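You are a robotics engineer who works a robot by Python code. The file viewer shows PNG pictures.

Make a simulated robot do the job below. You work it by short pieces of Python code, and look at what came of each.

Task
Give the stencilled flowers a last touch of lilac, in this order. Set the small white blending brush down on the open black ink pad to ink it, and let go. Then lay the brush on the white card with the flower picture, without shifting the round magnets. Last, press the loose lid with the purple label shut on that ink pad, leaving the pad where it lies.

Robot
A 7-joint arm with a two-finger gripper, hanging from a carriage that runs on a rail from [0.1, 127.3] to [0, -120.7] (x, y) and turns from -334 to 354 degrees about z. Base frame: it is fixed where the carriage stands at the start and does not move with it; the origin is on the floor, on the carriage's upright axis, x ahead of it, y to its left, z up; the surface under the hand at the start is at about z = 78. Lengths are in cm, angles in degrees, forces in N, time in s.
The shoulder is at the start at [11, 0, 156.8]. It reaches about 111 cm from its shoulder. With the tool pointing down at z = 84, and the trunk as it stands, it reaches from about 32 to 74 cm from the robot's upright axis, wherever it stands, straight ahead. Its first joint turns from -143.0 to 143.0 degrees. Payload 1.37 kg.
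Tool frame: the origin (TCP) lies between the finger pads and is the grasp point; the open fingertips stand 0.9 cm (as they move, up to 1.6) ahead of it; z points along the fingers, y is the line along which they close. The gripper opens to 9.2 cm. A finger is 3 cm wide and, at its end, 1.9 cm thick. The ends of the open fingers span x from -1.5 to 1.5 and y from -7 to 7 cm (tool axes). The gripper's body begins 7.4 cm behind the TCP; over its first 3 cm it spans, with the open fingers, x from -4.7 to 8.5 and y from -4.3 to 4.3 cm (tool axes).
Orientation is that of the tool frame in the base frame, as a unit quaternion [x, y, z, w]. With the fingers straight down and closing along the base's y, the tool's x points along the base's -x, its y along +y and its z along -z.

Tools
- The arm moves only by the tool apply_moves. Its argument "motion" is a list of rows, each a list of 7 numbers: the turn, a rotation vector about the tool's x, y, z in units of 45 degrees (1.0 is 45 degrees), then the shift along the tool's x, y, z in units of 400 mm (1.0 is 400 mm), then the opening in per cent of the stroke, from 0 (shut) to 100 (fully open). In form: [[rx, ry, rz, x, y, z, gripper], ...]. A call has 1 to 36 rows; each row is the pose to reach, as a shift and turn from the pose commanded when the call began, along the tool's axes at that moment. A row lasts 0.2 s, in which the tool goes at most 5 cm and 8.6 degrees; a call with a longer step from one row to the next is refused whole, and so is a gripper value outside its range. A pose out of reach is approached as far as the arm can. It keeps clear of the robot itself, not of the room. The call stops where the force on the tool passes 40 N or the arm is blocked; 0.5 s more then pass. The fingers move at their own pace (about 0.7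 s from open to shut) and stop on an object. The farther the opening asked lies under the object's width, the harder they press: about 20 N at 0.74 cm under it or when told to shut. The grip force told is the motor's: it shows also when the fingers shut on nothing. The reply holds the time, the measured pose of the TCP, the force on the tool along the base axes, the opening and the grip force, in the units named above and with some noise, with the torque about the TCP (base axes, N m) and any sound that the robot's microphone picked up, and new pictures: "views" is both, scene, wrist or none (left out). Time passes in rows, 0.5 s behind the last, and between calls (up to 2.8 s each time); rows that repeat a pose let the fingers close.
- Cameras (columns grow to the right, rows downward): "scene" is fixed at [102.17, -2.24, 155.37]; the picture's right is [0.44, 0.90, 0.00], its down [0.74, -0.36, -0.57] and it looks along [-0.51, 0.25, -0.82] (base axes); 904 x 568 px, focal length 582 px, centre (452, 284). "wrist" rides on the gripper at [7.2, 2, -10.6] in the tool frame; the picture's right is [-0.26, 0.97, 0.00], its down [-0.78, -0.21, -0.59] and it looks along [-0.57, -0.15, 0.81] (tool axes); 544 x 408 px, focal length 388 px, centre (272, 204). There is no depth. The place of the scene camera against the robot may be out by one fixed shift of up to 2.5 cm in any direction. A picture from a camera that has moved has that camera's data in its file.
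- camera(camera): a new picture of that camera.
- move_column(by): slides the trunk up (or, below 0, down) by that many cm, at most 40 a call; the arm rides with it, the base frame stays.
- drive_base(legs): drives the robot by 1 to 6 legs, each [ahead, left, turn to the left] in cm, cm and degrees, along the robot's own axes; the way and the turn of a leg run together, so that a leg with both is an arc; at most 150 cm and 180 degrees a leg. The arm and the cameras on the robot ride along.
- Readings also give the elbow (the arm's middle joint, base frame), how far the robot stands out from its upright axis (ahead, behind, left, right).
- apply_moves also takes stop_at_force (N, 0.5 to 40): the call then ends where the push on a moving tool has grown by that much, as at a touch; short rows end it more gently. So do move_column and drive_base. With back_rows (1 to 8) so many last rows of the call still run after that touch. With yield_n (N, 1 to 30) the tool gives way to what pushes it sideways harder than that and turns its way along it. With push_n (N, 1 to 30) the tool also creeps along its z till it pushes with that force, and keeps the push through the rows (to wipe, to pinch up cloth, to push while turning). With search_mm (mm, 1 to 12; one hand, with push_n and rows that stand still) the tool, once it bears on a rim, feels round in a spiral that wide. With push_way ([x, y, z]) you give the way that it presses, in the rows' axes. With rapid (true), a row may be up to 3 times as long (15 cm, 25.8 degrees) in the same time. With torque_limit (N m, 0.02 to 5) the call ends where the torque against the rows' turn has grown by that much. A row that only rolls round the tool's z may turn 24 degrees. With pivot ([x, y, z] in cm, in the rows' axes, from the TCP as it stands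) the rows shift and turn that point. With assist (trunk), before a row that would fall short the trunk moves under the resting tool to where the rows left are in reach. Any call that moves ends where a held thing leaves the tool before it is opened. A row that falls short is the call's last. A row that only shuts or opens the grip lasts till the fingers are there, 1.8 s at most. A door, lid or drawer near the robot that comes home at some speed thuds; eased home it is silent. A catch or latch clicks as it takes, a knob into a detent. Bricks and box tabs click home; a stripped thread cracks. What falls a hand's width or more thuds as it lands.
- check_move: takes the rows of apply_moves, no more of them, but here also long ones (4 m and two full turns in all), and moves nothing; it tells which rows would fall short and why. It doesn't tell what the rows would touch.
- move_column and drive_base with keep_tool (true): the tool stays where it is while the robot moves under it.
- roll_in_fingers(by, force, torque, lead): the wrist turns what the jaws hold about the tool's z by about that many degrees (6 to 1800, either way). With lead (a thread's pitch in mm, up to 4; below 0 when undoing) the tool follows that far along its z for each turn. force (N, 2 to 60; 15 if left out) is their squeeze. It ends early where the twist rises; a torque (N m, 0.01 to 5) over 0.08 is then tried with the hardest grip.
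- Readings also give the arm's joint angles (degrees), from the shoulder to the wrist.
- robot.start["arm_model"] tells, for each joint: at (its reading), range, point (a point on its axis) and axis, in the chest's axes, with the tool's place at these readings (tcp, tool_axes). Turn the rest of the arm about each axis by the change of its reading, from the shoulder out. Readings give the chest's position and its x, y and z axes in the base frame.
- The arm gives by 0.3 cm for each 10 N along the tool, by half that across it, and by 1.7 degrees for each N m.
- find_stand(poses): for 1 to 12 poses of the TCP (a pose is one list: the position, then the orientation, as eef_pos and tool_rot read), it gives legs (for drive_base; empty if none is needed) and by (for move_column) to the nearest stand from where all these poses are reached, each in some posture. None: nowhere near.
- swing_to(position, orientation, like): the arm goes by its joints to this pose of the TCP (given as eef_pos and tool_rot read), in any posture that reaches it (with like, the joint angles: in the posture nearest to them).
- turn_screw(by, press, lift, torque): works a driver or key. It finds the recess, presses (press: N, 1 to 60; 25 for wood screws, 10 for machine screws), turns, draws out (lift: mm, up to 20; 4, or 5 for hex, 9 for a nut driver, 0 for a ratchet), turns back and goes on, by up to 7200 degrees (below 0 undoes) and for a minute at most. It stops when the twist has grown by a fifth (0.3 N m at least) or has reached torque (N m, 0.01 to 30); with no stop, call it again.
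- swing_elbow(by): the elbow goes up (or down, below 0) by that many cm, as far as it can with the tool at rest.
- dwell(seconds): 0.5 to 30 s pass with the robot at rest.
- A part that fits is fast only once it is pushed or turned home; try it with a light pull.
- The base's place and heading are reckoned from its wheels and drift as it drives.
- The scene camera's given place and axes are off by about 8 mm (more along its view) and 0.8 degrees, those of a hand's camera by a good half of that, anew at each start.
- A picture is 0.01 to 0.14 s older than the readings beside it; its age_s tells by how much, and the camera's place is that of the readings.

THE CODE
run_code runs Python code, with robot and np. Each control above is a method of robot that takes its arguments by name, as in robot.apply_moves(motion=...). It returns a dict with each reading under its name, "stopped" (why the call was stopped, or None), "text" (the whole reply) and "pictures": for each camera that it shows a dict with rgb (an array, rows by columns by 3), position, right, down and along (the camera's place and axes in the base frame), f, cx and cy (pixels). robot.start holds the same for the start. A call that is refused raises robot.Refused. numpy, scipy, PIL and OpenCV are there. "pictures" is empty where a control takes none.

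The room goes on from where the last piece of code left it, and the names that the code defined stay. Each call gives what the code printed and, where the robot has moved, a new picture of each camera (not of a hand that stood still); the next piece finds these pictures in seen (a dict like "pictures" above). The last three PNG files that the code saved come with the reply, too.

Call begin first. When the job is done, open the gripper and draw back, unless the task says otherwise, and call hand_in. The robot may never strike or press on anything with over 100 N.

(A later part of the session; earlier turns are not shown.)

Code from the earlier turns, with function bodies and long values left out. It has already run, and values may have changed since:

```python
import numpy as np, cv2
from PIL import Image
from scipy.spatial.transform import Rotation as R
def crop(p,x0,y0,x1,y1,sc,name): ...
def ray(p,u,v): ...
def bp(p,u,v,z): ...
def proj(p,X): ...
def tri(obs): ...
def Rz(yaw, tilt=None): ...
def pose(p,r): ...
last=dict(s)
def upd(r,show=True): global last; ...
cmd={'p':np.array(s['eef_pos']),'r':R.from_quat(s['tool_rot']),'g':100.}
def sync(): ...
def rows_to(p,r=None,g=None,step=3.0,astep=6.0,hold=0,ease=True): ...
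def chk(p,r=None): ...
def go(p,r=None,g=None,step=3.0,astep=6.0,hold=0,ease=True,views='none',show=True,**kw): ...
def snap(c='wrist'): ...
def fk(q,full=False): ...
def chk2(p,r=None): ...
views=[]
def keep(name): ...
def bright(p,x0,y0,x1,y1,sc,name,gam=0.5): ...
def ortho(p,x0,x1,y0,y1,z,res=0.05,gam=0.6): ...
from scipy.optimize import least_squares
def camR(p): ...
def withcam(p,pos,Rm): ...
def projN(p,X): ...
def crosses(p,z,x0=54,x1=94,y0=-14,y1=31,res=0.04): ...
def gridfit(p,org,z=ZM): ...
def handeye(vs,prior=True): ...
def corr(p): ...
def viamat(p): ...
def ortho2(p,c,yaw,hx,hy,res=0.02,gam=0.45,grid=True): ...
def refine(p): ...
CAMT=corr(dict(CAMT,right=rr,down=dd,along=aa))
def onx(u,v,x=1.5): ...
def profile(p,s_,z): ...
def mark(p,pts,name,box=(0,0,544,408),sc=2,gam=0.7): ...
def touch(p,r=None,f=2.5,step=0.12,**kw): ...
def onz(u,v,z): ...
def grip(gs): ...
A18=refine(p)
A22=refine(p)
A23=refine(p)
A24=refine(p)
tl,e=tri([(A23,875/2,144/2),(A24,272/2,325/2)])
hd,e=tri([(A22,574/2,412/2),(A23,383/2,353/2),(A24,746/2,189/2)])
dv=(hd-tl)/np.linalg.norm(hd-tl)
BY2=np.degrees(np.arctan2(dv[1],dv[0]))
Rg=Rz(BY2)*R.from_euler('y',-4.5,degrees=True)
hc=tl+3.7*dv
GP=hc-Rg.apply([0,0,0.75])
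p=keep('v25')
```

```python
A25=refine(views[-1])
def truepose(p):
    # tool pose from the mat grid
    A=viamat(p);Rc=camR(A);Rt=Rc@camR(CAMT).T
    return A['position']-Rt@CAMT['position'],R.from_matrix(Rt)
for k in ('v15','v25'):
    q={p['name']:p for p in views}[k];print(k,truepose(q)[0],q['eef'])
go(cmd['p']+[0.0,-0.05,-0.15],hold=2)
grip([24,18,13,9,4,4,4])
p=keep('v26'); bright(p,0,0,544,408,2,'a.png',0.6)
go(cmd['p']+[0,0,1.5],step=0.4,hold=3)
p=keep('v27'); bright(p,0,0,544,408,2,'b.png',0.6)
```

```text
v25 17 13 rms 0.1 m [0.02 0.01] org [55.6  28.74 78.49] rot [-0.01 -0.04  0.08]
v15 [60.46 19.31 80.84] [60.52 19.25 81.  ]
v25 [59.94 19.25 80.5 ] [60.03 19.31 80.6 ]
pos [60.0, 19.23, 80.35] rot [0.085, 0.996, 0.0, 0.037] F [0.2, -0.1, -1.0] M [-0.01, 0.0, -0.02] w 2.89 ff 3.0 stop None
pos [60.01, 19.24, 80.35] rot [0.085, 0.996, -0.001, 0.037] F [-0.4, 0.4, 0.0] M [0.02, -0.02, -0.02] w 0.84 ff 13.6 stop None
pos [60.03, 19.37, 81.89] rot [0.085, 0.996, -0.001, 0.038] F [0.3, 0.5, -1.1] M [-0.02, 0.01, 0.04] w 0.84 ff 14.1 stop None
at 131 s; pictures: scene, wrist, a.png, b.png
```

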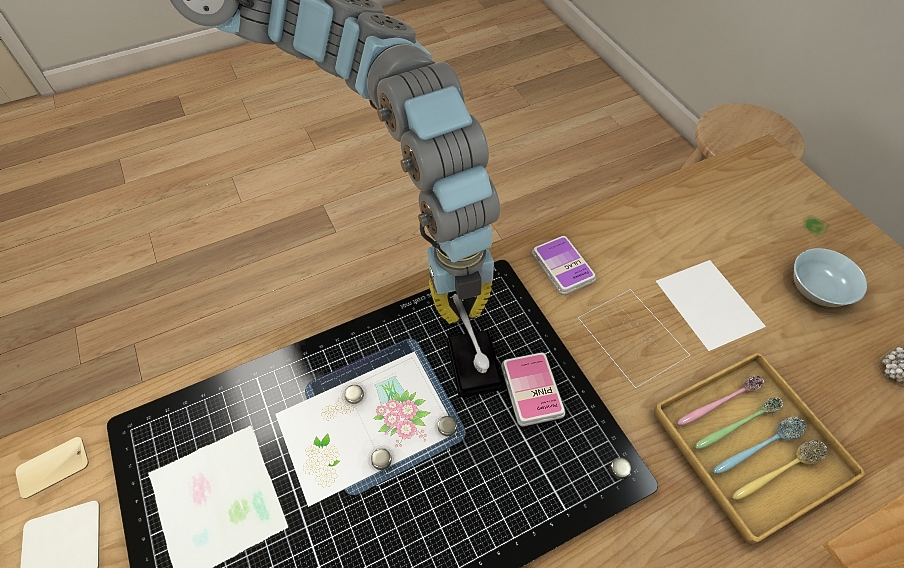

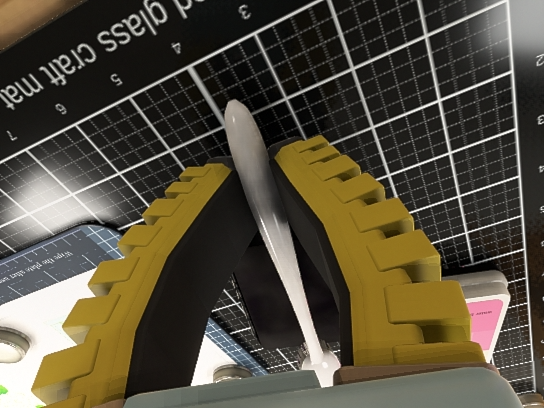

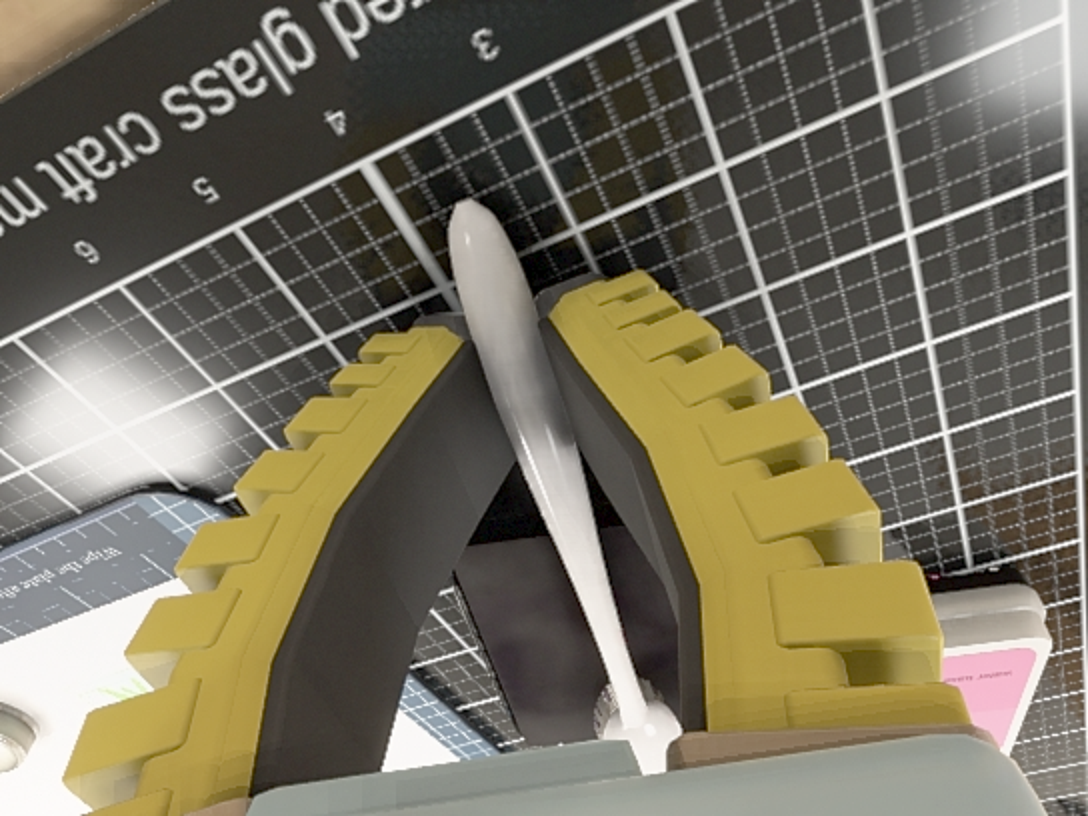

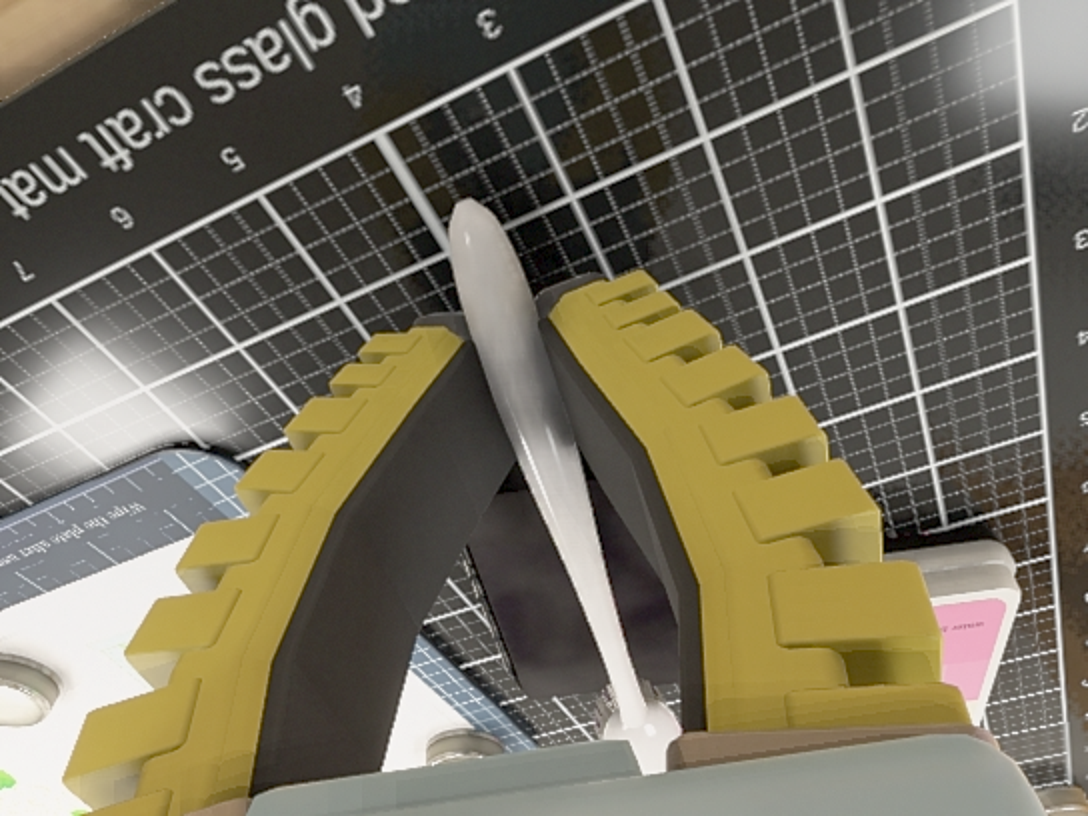

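```python
def inhand(tuv,huv,z0):
    o,d1=ray(CAMT,*tuv);o,d2=ray(CAMT,*huv)
    def f(x):
        a=o+x[0]*d1;b=o+x[1]*d2;t=a[0]/(a[0]-b[0]);return [np.linalg.norm(a-b)-13.55,(a+t*(b-a))[2]-z0]
    x=least_squares(f,[12,20]).x;return o+x[0]*d1,o+x[1]*d2
print(inhand((468/2,177/2),(631/2,712/2),0.98))
TT,HT=inhand((468/2,199/2),(641/2,742/2),0.68);print(TT,HT)
go(cmd['p']+[0,0,4],step=1.2)
go([65,9,86],Rz(40),step=1.5,astep=4)
go([69.6,-5,85],Rz(88),step=1.5,astep=4,hold=1)
p=keep('v28'); bright(p,0,0,544,408,2,'a.png',0.8)
crop(snap('scene'),260,330,480,510,5,'b.png')
print(last['text'])
```

```text
(array([3.74, 0.2 , 1.18]), array([-9.79, -0.09,  0.46]))
[3.47 0.13 0.99] [-10.03   0.05  -0.22]
pos [59.91, 19.19, 85.85] rot [0.085, 0.996, -0.001, 0.038] F [-0.1, 0.8, -0.8] M [-0.05, 0.0, -0.01] w 0.84 ff 13.3 stop None
pos [64.85, 9.04, 86.03] rot [-0.341, 0.94, 0.0, 0.001] F [-0.2, 0.7, 0.5] M [0.0, 0.0, 0.02] w 0.8 ff 13.4 stop None
pos [69.63, -4.96, 85.04] rot [-0.693, 0.721, -0.001, -0.001] F [-0.4, 0.1, -0.9] M [0.02, 0.01, -0.03] w 0.8 ff 13.4 stop None
clock: 139.1
eef_pos: [69.63, -4.96, 85.04]
tool_rot: [-0.693, 0.721, -0.001, -0.001]
contact_force: [-0.4, 0.1, -0.9]
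moment: [0.02, 0.01, -0.03]
width: 0.8
finger_force: 13.4
joint angles: [40.4, 12.2, -27.5, 13.9, -42.6, -34.5, -99.7]
elbow: [47.4, -0.21, 111.36]
joints allow a turn about the tool's z of: [270.0, -90.0]
trunk travel left (down, up): [-32.0, 26.1]
robot x, y, heading: [-0.11, -0.13, -0.3]
stands out: [75.7, 14.0, 10.9, 14.7]
chest position: [-0.02, 0.01, 140.28]
chest axes: [[1.0, 0.0, 0.0], [0.0, 1.0, 0.0], [0.0, 0.0, 1.0]]
at 139 s; pictures: scene, wrist, a.png, b.png
```

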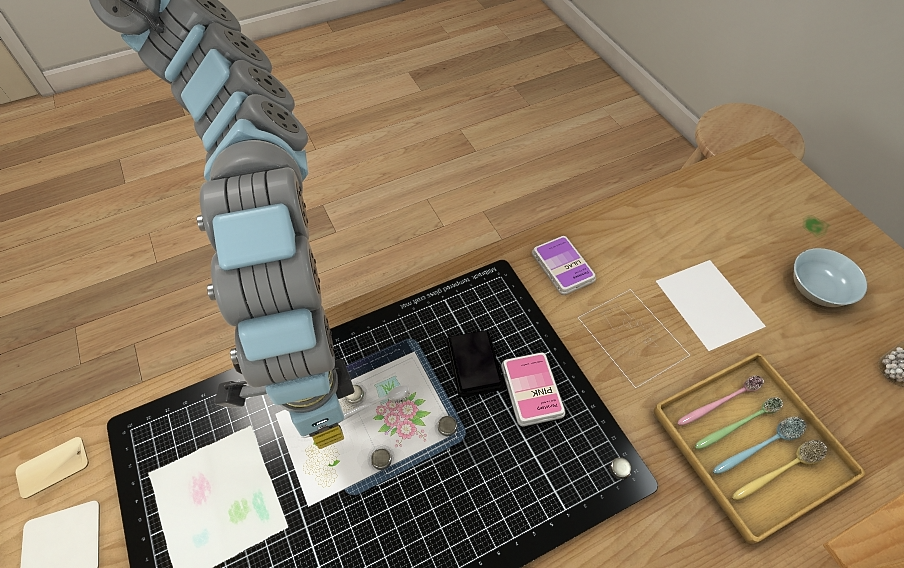

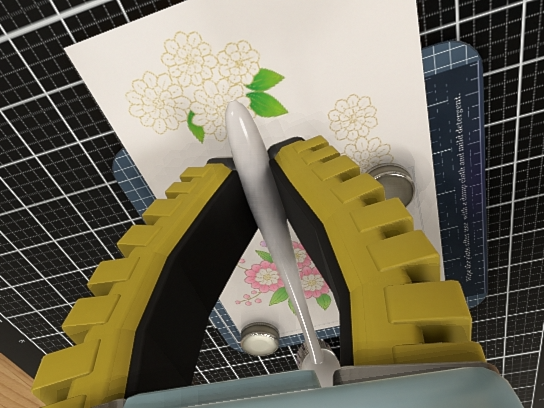

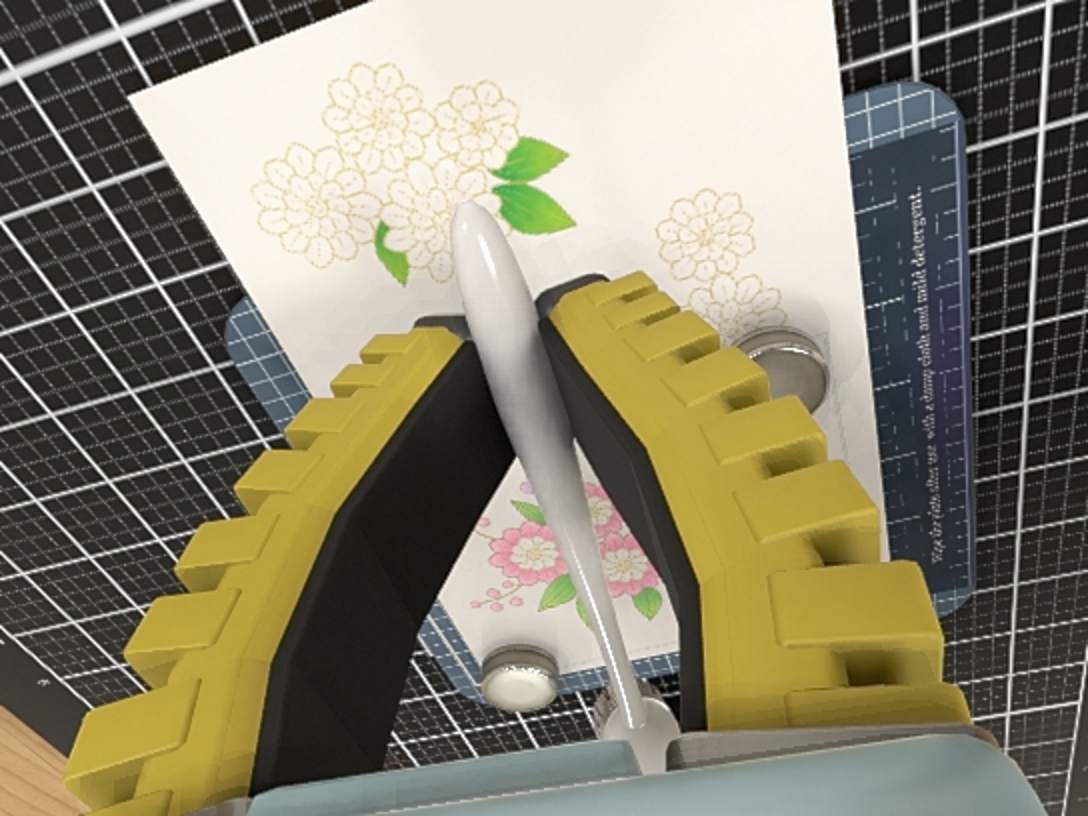

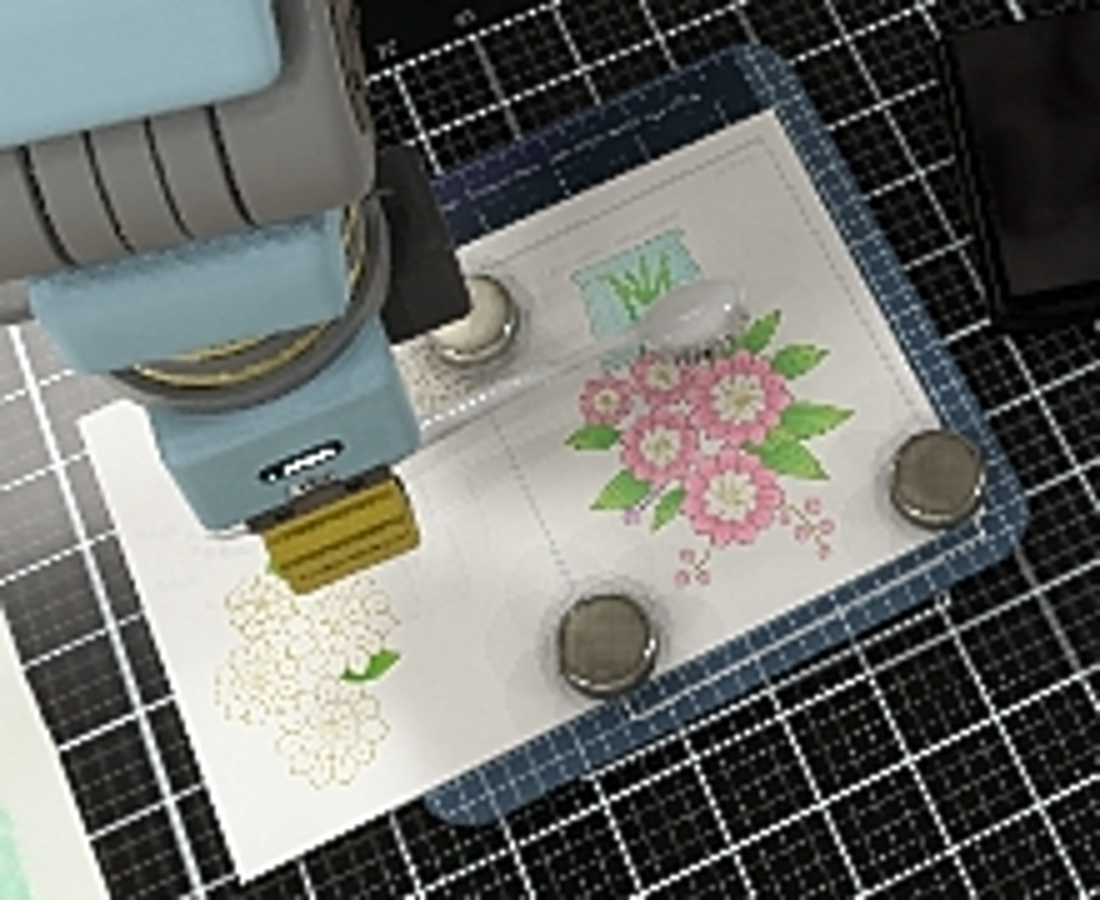

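```python
byname={p['name']:p for p in views}
ims=[]
for k in ('v12','v25','v27','v28'):
    a=(255*(byname[k]['rgb'][315:395,285:350]/255.)**0.8).astype(np.uint8); ims.append(cv2.resize(a,None,fx=6,fy=6,interpolation=cv2.INTER_CUBIC))
Image.fromarray(np.hstack(ims)).save('a.png')
```

```text
at 139 s; pictures: a.png
```

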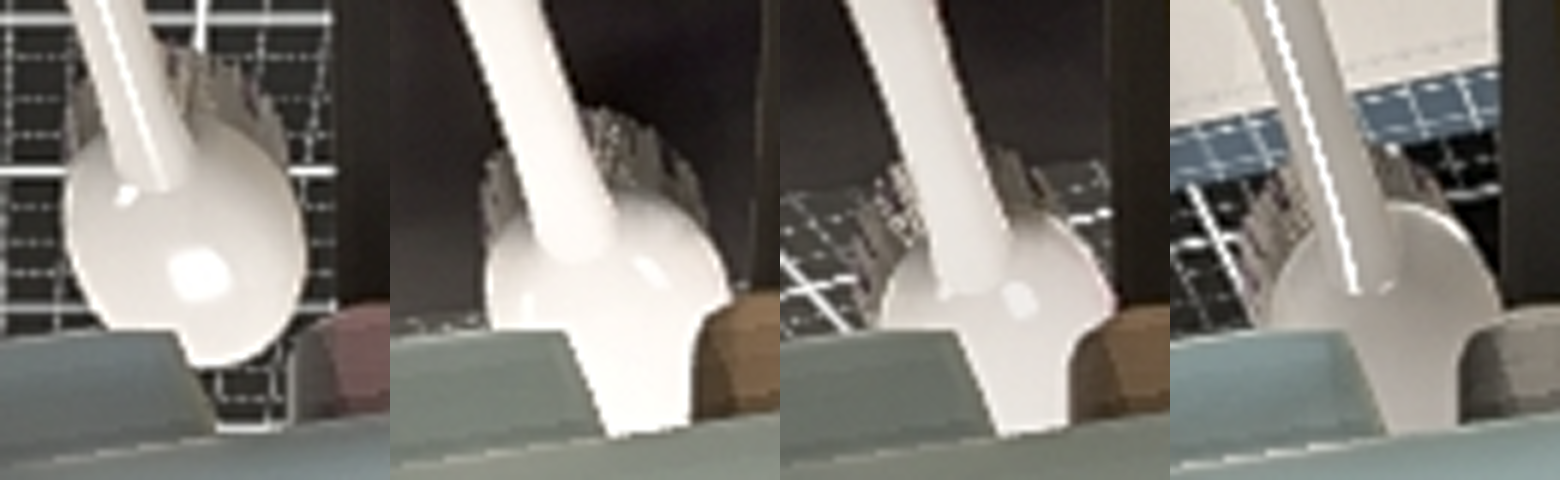

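```python
Rc_=Rz(87)*R.from_euler('y',4.2,degrees=True)*R.from_euler('x',-3,degrees=True)
hw=np.array([70.3,5.0,78.8+1.3]);PC=hw-Rc_.apply(HT);print(PC,PC+Rc_.apply(TT))
go(PC+[0,0,1.8],Rc_,step=1,hold=1)
touch(PC+[0,0,-0.35],Rc_,f=2.0,step=0.08)
p=keep('v29'); bright(p,0,0,544,408,2,'a.png',0.8)
crop(snap('scene'),260,330,480,510,5,'b.png')
print(robot.dwell(seconds=1)['text'])
```

```text
[69.81 -5.   80.61] [69.45 -8.52 79.89]
pos [69.57, -5.09, 82.46] rot [-0.687, 0.726, -0.007, -0.043] F [0.0, 0.4, 0.6] M [-0.01, -0.02, 0.03] w 0.8 ff 13.4 stop None
pos [69.58, -4.93, 80.58] rot [-0.687, 0.726, -0.003, -0.044] F [-0.2, 0.4, 0.7] M [0.02, 0.03, -0.03] w 0.84 ff 13.3 stop stopped in row 27: the force on the tool changed by as much as was asked; the commanded pose now lies on the row's line, as far along as the tool got
clock: 146.5
eef_pos: [69.58, -4.93, 80.58]
tool_rot: [-0.687, 0.726, -0.003, -0.044]
contact_force: [-0.2, 0.4, 0.7]
moment: [0.02, 0.03, -0.03]
width: 0.84
finger_force: 13.3
joint angles: [38.9, 14.6, -24.3, 9.5, -36.8, -32.0, -89.7]
elbow: [48.98, -1.98, 110.22]
joints allow a turn about the tool's z of: [260.0, -100.0]
trunk travel left (down, up): [-32.0, 26.1]
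robot x, y, heading: [-0.11, -0.13, -0.3]
stands out: [76.5, 14.0, 10.9, 15.2]
chest position: [-0.02, 0.01, 140.27]
chest axes: [[1.0, 0.0, 0.0], [0.0, 1.0, 0.0], [0.0, 0.0, 1.0]]
stopped in row 27: the force on the tool changed by as much as was asked; the commanded pose now lies on the row's line, as far along as the tool got
clock: 147.5
eef_pos: [69.58, -4.93, 80.58]
tool_rot: [-0.687, 0.726, -0.003, -0.044]
contact_force: [-0.4, 0.0, 0.3]
mean force: [-0.27, 0.01, 0.81]
moment: [0.02, 0.02, 0.04]
width: 0.84
finger_force: 13.9
joint angles: [38.9, 14.6, -24.3, 9.5, -36.8, -32.0, -89.7]
elbow: [48.98, -1.98, 110.22]
trunk travel left (down, up): [-32.0, 26.1]
robot x, y, heading: [-0.11, -0.13, -0.3]
stands out: [76.5, 14.0, 10.9, 15.2]
chest position: [-0.02, 0.01, 140.28]
chest axes: [[1.0, 0.0, 0.0], [0.0, 1.0, 0.0], [0.0, 0.0, 1.0]]
at 147 s; pictures: scene, wrist, a.png, b.png
```

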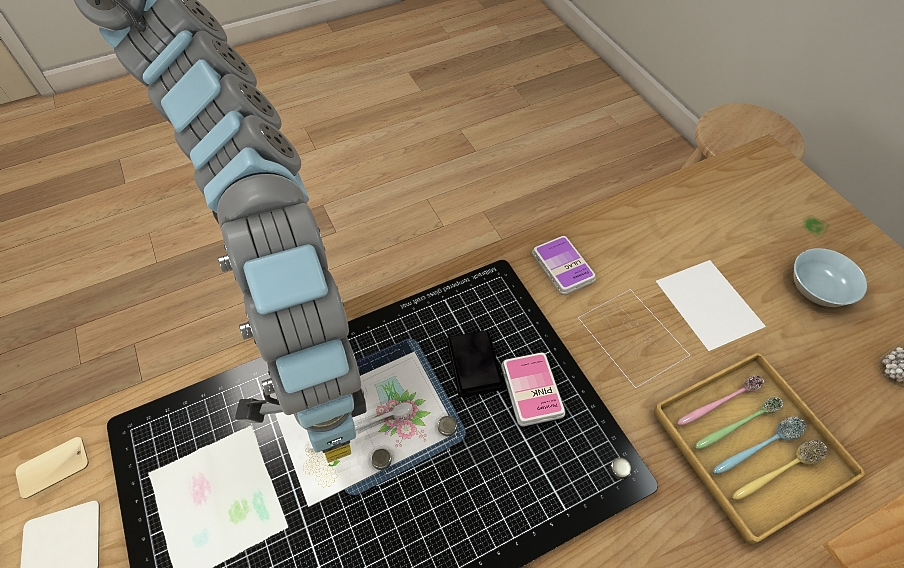

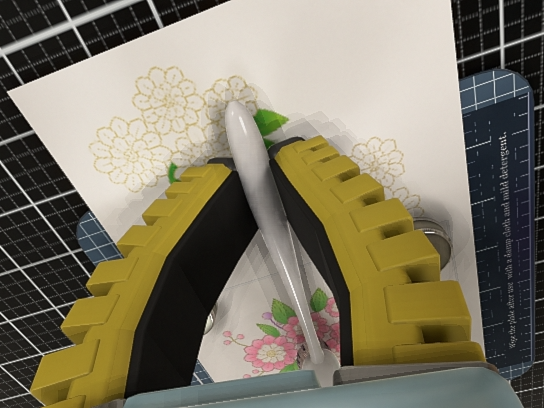

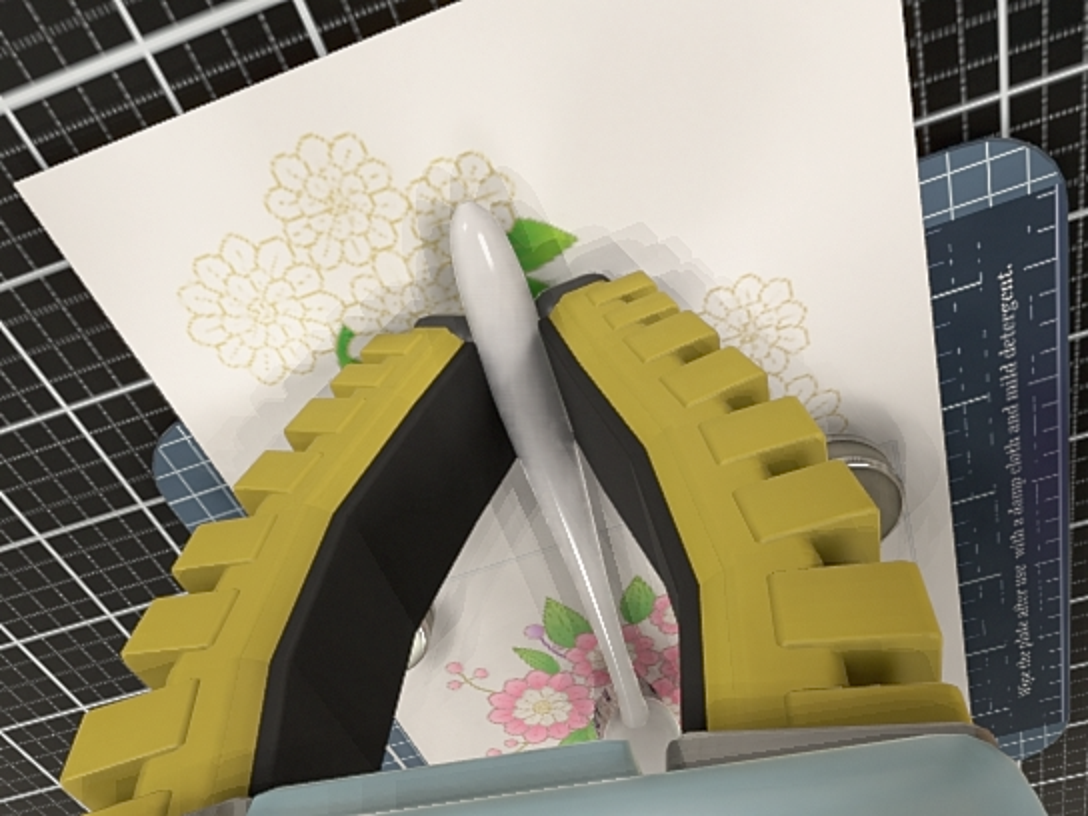

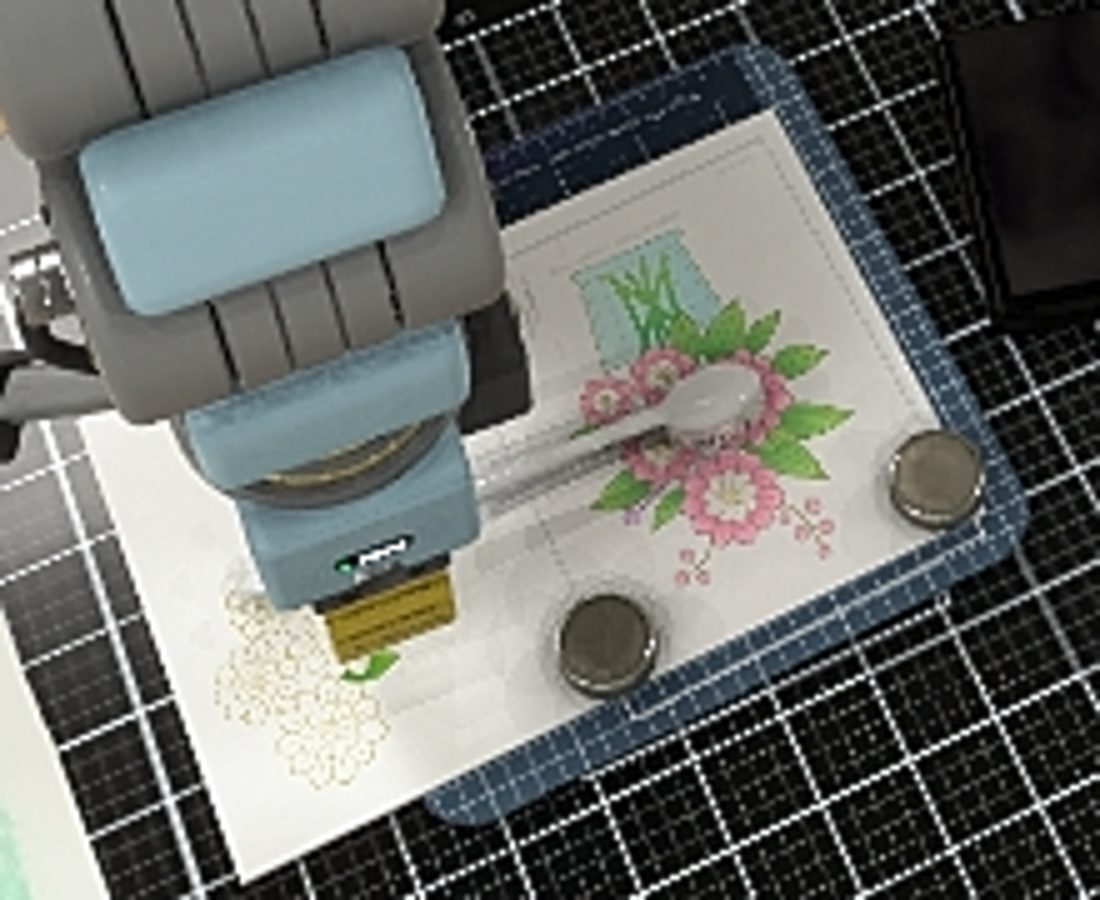

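```python
go(cmd['p']+[0,0,0.06],hold=1)
grip([8,12,16,20,24,28,28])
robot.dwell(seconds=1)
p=keep('v30'); bright(p,0,0,544,408,2,'a.png',0.8)
go(cmd['p']+[0,0,3],step=0.8)
go([69.6,-3,90],Rz(87),g=100,step=2,hold=2)
p=keep('v31'); bright(p,0,0,544,408,2,'b.png',1)
```

```text
pos [69.58, -4.93, 80.58] rot [-0.687, 0.726, -0.003, -0.044] F [-1.0, -0.4, 0.4] M [0.01, 0.01, 0.04] w 0.84 ff 13.4 stop None
pos [69.82, -4.96, 80.7] rot [-0.687, 0.725, -0.006, -0.045] F [-0.2, -0.7, 4.1] M [0.03, -0.07, 0.04] w 2.77 ff 1.9 stop None
pos [69.7, -4.98, 83.54] rot [-0.687, 0.725, -0.006, -0.047] F [0.8, -0.4, 0.0] M [-0.02, 0.0, -0.02] w 2.77 ff 2.8 stop None
pos [69.51, -2.91, 89.91] rot [-0.687, 0.726, 0.001, -0.001] F [0.5, 0.8, 1.0] M [0.0, -0.01, 0.0] w 9.2 ff 0.0 stop None
at 154 s; pictures: scene, wrist, a.png, b.png
```

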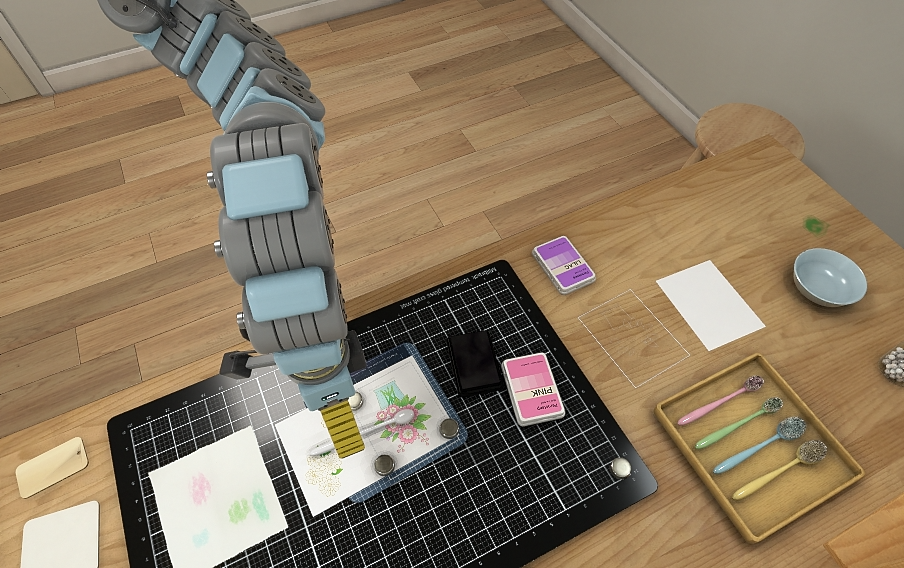

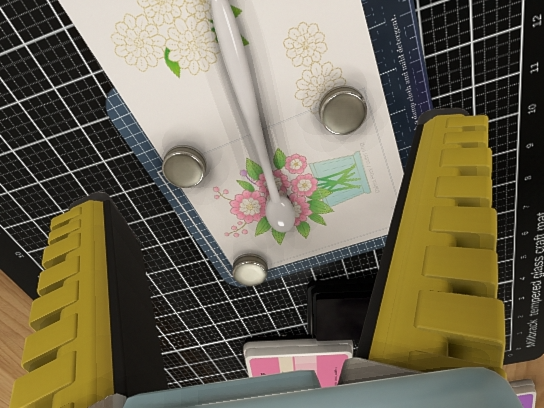

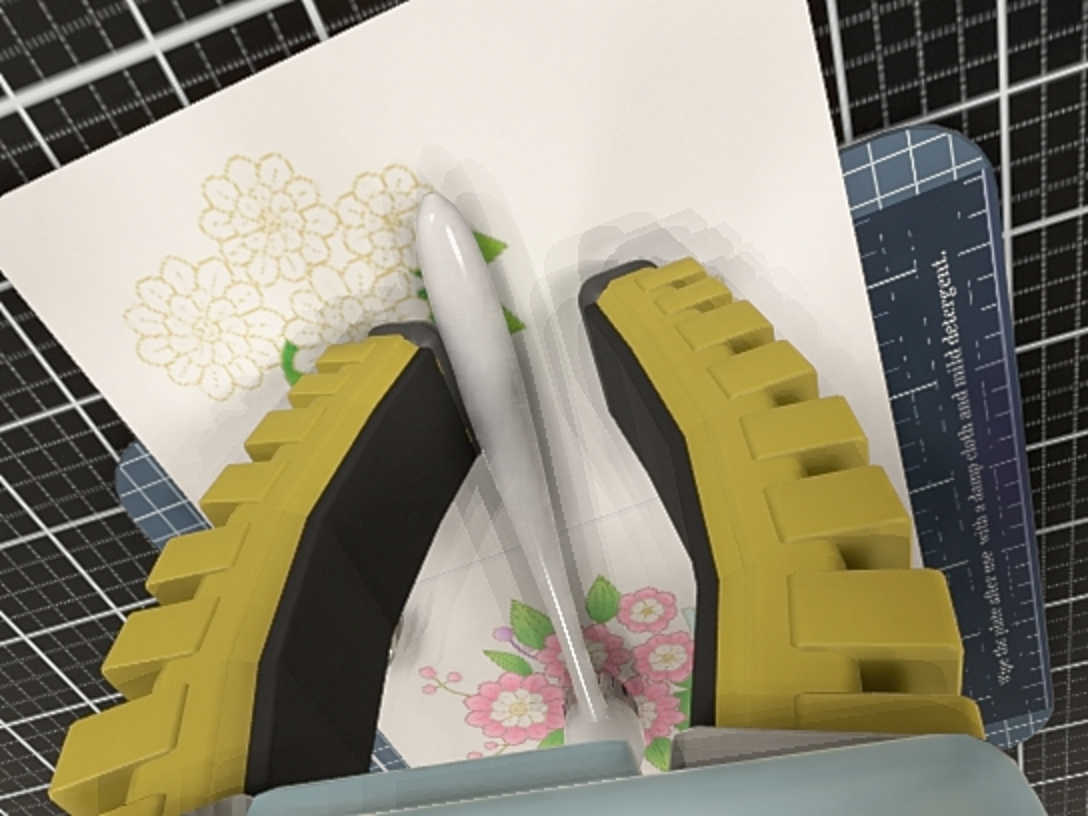

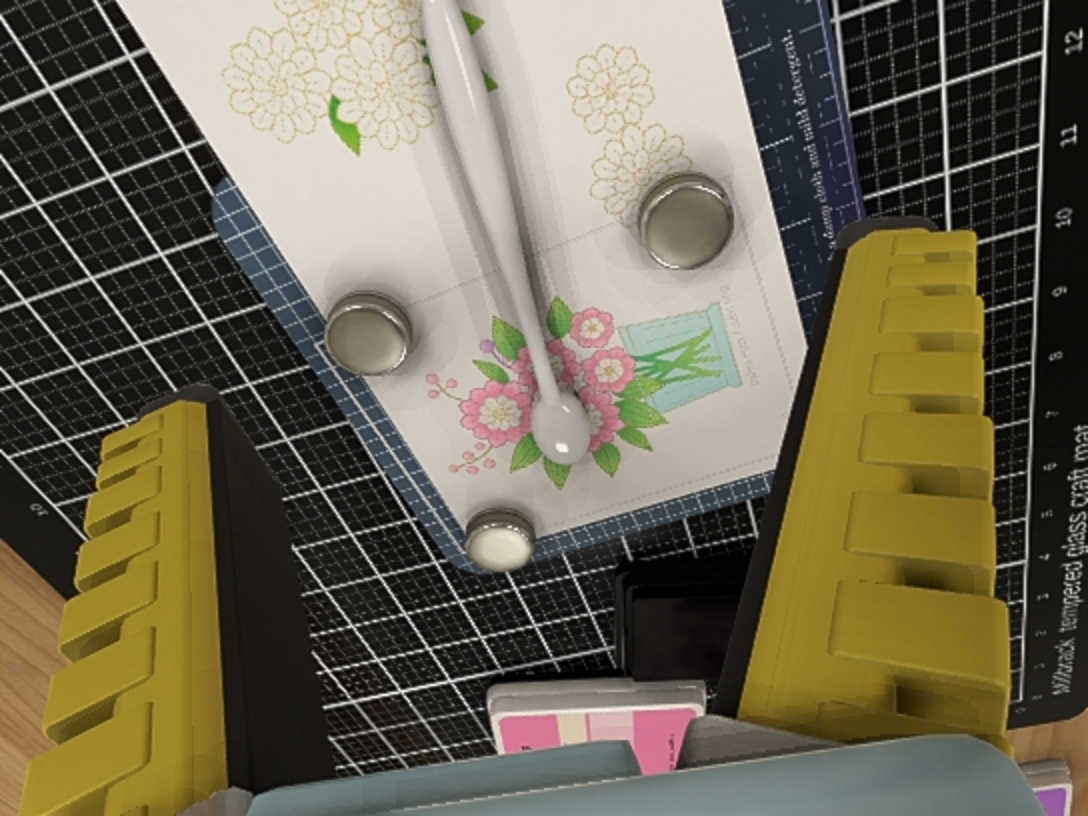

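```python
A31=refine(views[-1])
go([69.5,-5,92],Rz(90),hold=2); p=keep('v32'); A32=refine(p)
o0=ortho2(A18,[69,0,78.8],0,10,13,0.04,0.9,False);o1=ortho2(A32,[69,0,78.8],0,10,13,0.04,0.9,False)
Image.fromarray(np.vstack([np.hstack([o0,o1]),np.hstack([(o0//2+o1//2),np.abs(o0.astype(int)-o1).astype(np.uint8)])])).save('a.png')
def cardmove(Aref,Anew,show=True):
    res=0.03
    a=ortho2(Aref,[69,0,78.8],0,10,13,res,1,False);b=ortho2(Anew,[69,0,78.8],0,10,13,res,1,False)
    sift=cv2.SIFT_create(contrastThreshold=0.015)
    m=np.zeros(a.shape[:2],np.uint8);m[int(3.3/res):int(16.8/res),int(2.5/res):int(23/res)]=255
    ga,gb=a[...,2].copy(),b[...,2].copy()
    for mx,my in ((64.6,-0.3),(74.86,-0.34),(74.72,9.59)): cv2.circle(m,(int((my+13)/res),int((mx-59)/res)),int(2.4/res),0,-1)
    ka,da=sift.detectAndCompute(ga,m);kb,db=sift.detectAndCompute(gb,None)
    ms=[x for x,y in cv2.BFMatcher().knnMatch(da,db,k=2) if x.distance<0.8*y.distance]
    P=np.array([ka[x.queryIdx].pt for x in ms])[:,::-1]*res+[59,-13];Q=np.array([kb[x.trainIdx].pt for x in ms])[:,::-1]*res+[59,-13]
    M,inl=cv2.estimateAffinePartial2D(P,Q,ransacReprojThreshold=0.08);inl=inl.ravel()>0
    P,Q=P[inl],Q[inl];pc,qc=P.mean(0),Q.mean(0);H=(P-pc).T@(Q-qc);th=np.arctan2(H[0,1]-H[1,0],H[0,0]+H[1,1])
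    Rm=np.array([[np.cos(th),-np.sin(th)],[np.sin(th),np.cos(th)]]);F=lambda X:(np.array(X)-pc)@Rm.T+qc
    print('inliers',inl.sum(),'turn',np.degrees(th).round(2),'scale',np.hypot(M[0,0],M[1,0]).round(3))
    for n_,X in dict(m1=(64.6,-0.3),m2=(74.86,-0.34),m3=(74.72,9.59),ctr=(69,0),end=(69.5,-10)).items(): print(' ',n_,F(X)-X)
    return F,th
F,th=cardmove(A18,A32)
```

```text
v31 64 62 rms 0.09 m [0.18 0.13] org [55.62 28.75 78.56] rot [0.03 0.09 0.12]
pos [69.18, -4.84, 92.0] rot [-0.706, 0.708, -0.001, -0.001] F [-0.2, 0.1, 0.2] M [-0.01, 0.02, 0.01] w 9.2 ff 0.0 stop None
v32 62 62 rms 0.07 m [ 0.14 -0.04] org [55.71 28.75 78.42] rot [ 0.03 -0.02  0.13]
inliers 660 turn 2.79 scale 1.0
  m1 [ 0.95 -0.43]
  m2 [0.94 0.07]
  m3 [0.46 0.05]
  ctr [ 0.93 -0.21]
  end [ 1.42 -0.18]
at 155 s; pictures: scene, wrist, a.png
```

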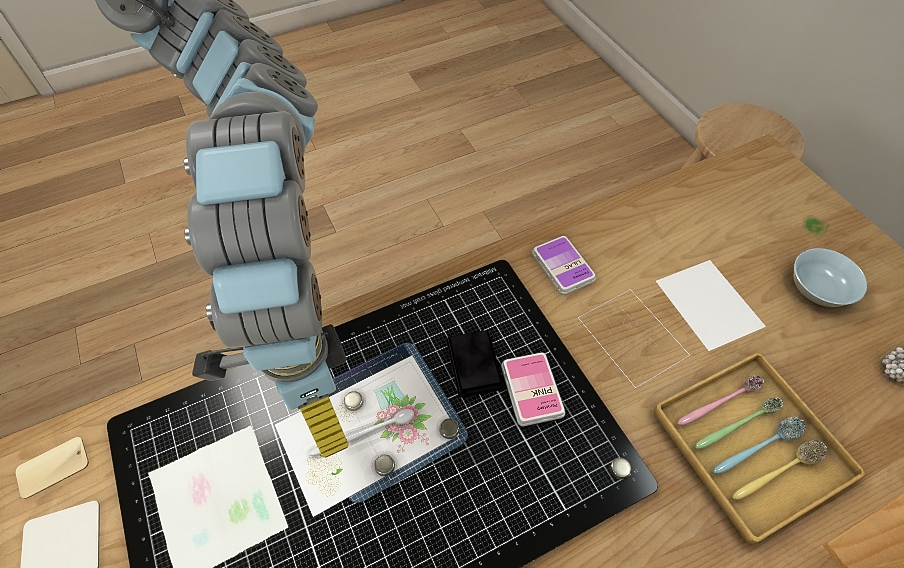

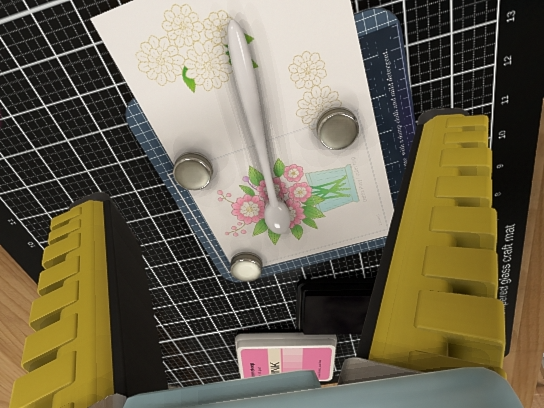

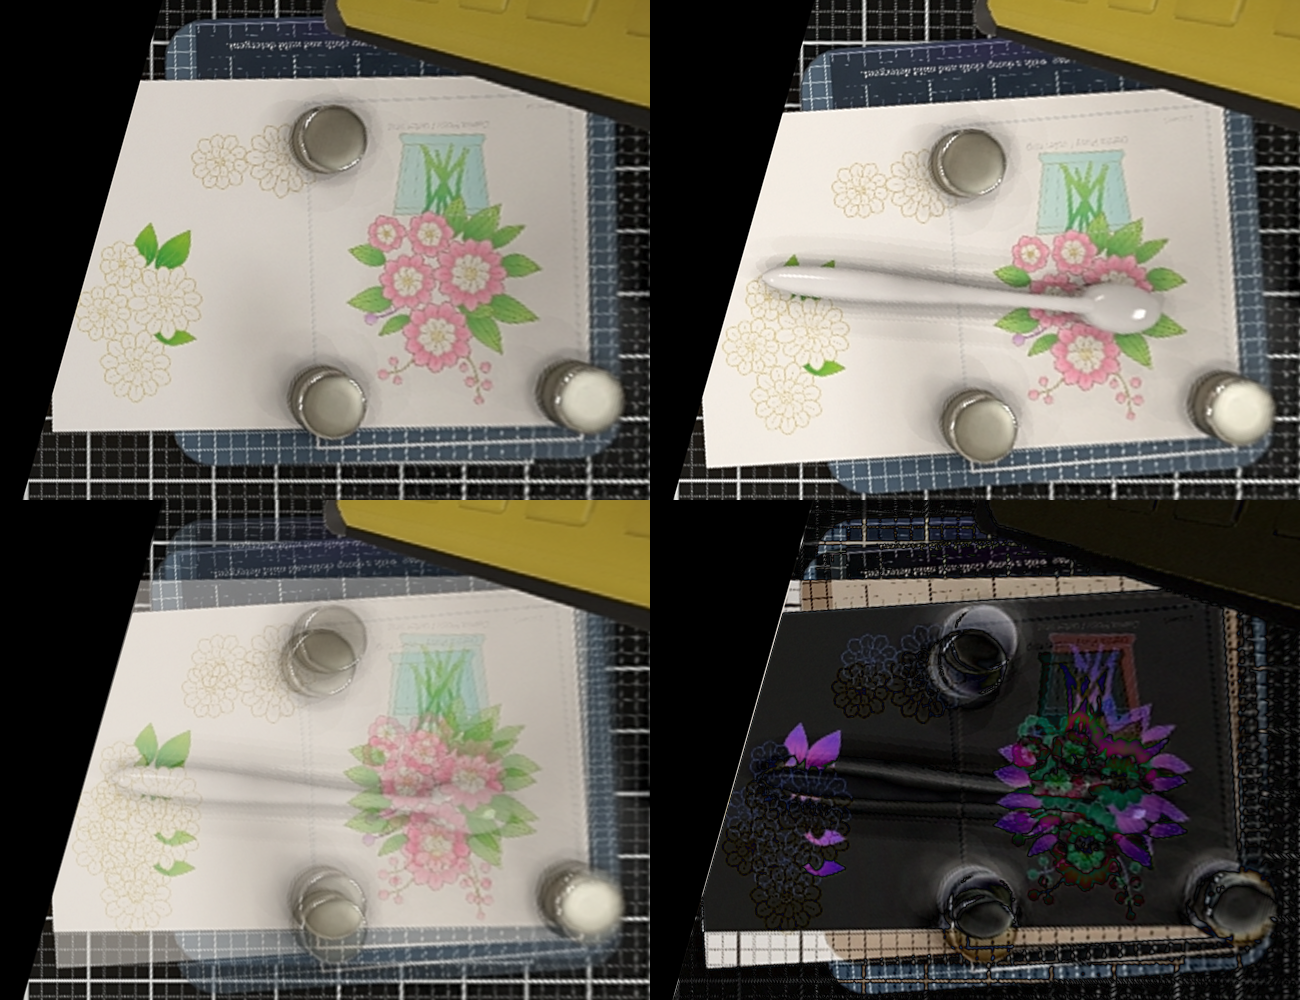

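```python
P0=np.array([60.35,1.8]);P1=F(P0);print(P1)
ya0=0.6;ya1=ya0+np.degrees(th)
go([64,0,88],Rz(40),g=60,step=2.5)
go([P1[0],P1[1],82.5],Rz(ya1),g=60,step=2,hold=2)
p=keep('v33');A33=refine(p);print(truepose(p)[0])
a=np.radians(ya1);ex=np.array([np.cos(a),np.sin(a)]);ey=np.array([-ex[1],ex[0]])
mark(A33,[np.r_[P1+i*ex+j*ey,78.76] for i in (-1.5,0,1.5) for j in (-5,-2.8,0,2.8,5)],'a.png')
```

```text
[61.2   1.16]
pos [63.84, 0.09, 87.89] rot [-0.341, 0.94, 0.001, -0.002] F [-0.4, 0.3, 0.3] M [-0.01, -0.01, 0.0] w 5.61 ff 2.1 stop None
pos [61.02, 1.2, 82.42] rot [-0.03, 1.0, 0.002, -0.002] F [0.2, 0.8, 0.1] M [0.01, 0.0, 0.0] w 5.61 ff 1.9 stop None
v33 16 16 rms 0.09 m [ 0.1 -0. ] org [55.67 28.71 78.46] rot [-0.03  0.05  0.12]
[60.97  1.18 82.34]
at 160 s; pictures: scene, wrist, a.png
```

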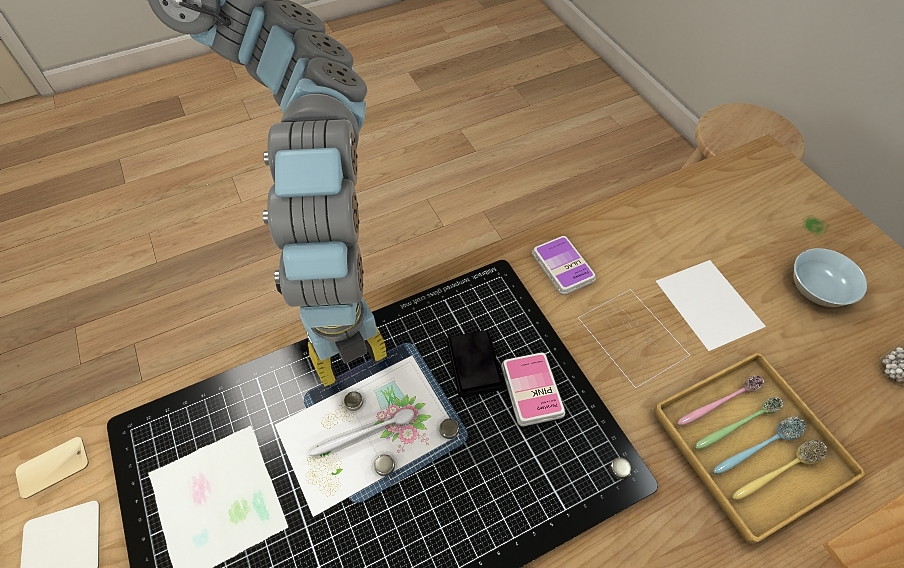

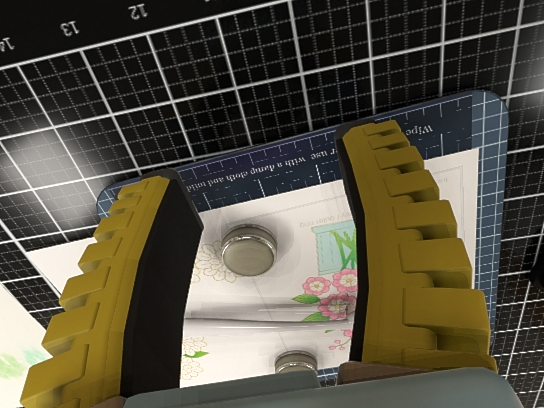

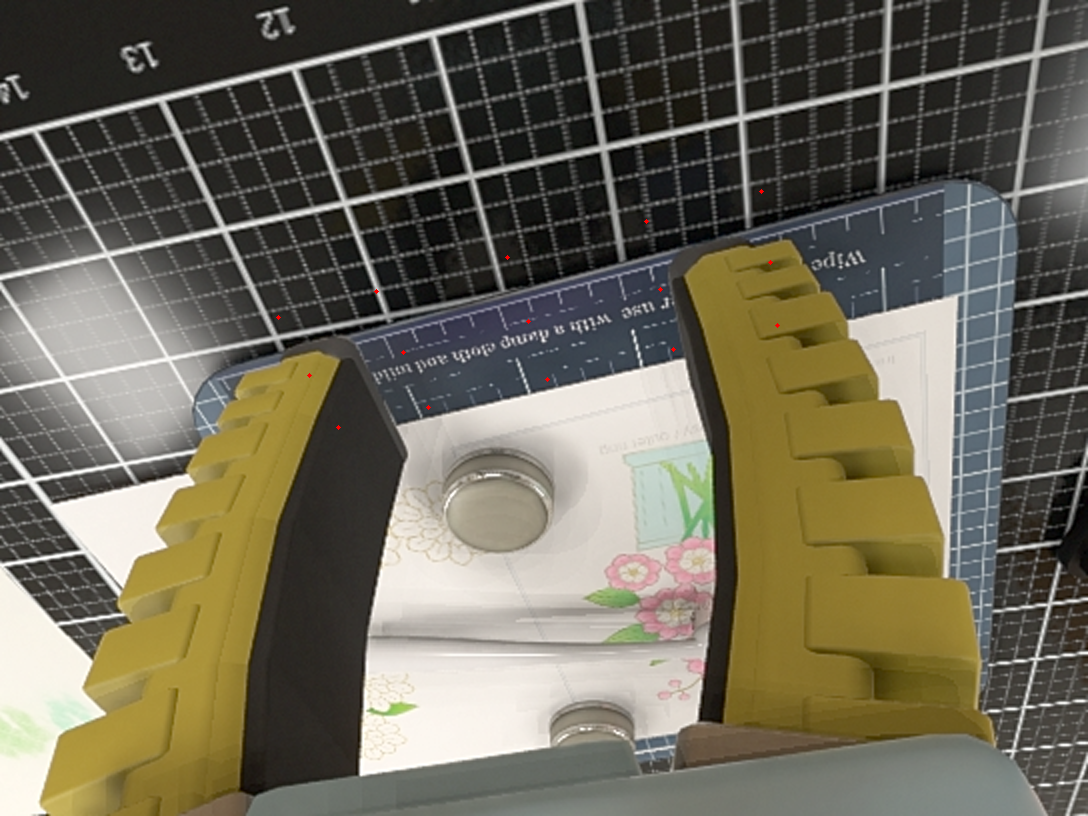

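```python
touch([P1[0],P1[1],79.8],Rz(ya1),f=3,step=0.1)
z=cmd['p'][2]
go([P1[0],P1[1],z-0.15],hold=3);print(last.get('mean force'))
p=keep('v34');print(truepose(refine(p) and p)[0])
```

```text
pos [61.06, 1.15, 80.62] rot [-0.03, 1.0, 0.0, -0.002] F [-0.1, 0.9, 1.1] M [0.0, 0.02, 0.03] w 5.61 ff 1.7 stop stopped in row 22: the force on the tool changed by as much as was asked; the commanded pose now lies on the row's line, as far along as the tool got
clock: 164.6
eef_pos: [61.06, 1.15, 80.62]
tool_rot: [-0.03, 1.0, 0.0, -0.002]
contact_force: [-0.1, 0.9, 1.1]
moment: [0.0, 0.02, 0.03]
width: 5.61
finger_force: 1.7
joint angles: [28.4, 5.5, -29.5, 20.4, -57.2, -34.1, -24.4]
elbow: [40.1, 9.34, 107.44]
joints allow a turn about the tool's z of: [190.0, -150.0]
trunk travel left (down, up): [-31.8, 26.3]
robot x, y, heading: [-0.11, -0.13, -0.3]
stands out: [67.7, 14.0, 17.5, 10.8]
chest position: [0.01, 0.07, 140.15]
chest axes: [[1.0, 0.0, 0.0], [0.0, 1.0, 0.0], [0.0, 0.0, 1.0]]
stopped in row 22: the force on the tool changed by as much as was asked; the commanded pose now lies on the row's line, as far along as the tool got
pos [61.07, 1.14, 80.6] rot [-0.03, 1.0, 0.0, -0.002] F [-0.8, 0.1, 3.1] M [-0.02, -0.01, -0.03] w 5.61 ff 2.4 stop None
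[-0.92, 0.19, 2.73]
v34 12 11 rms 0.1 m [ 0.01 -0.1 ] org [55.59 28.63 78.49] rot [0.05 0.01 0.03]
[60.97  1.1  80.48]
at 166 s; pictures: scene, wrist
```

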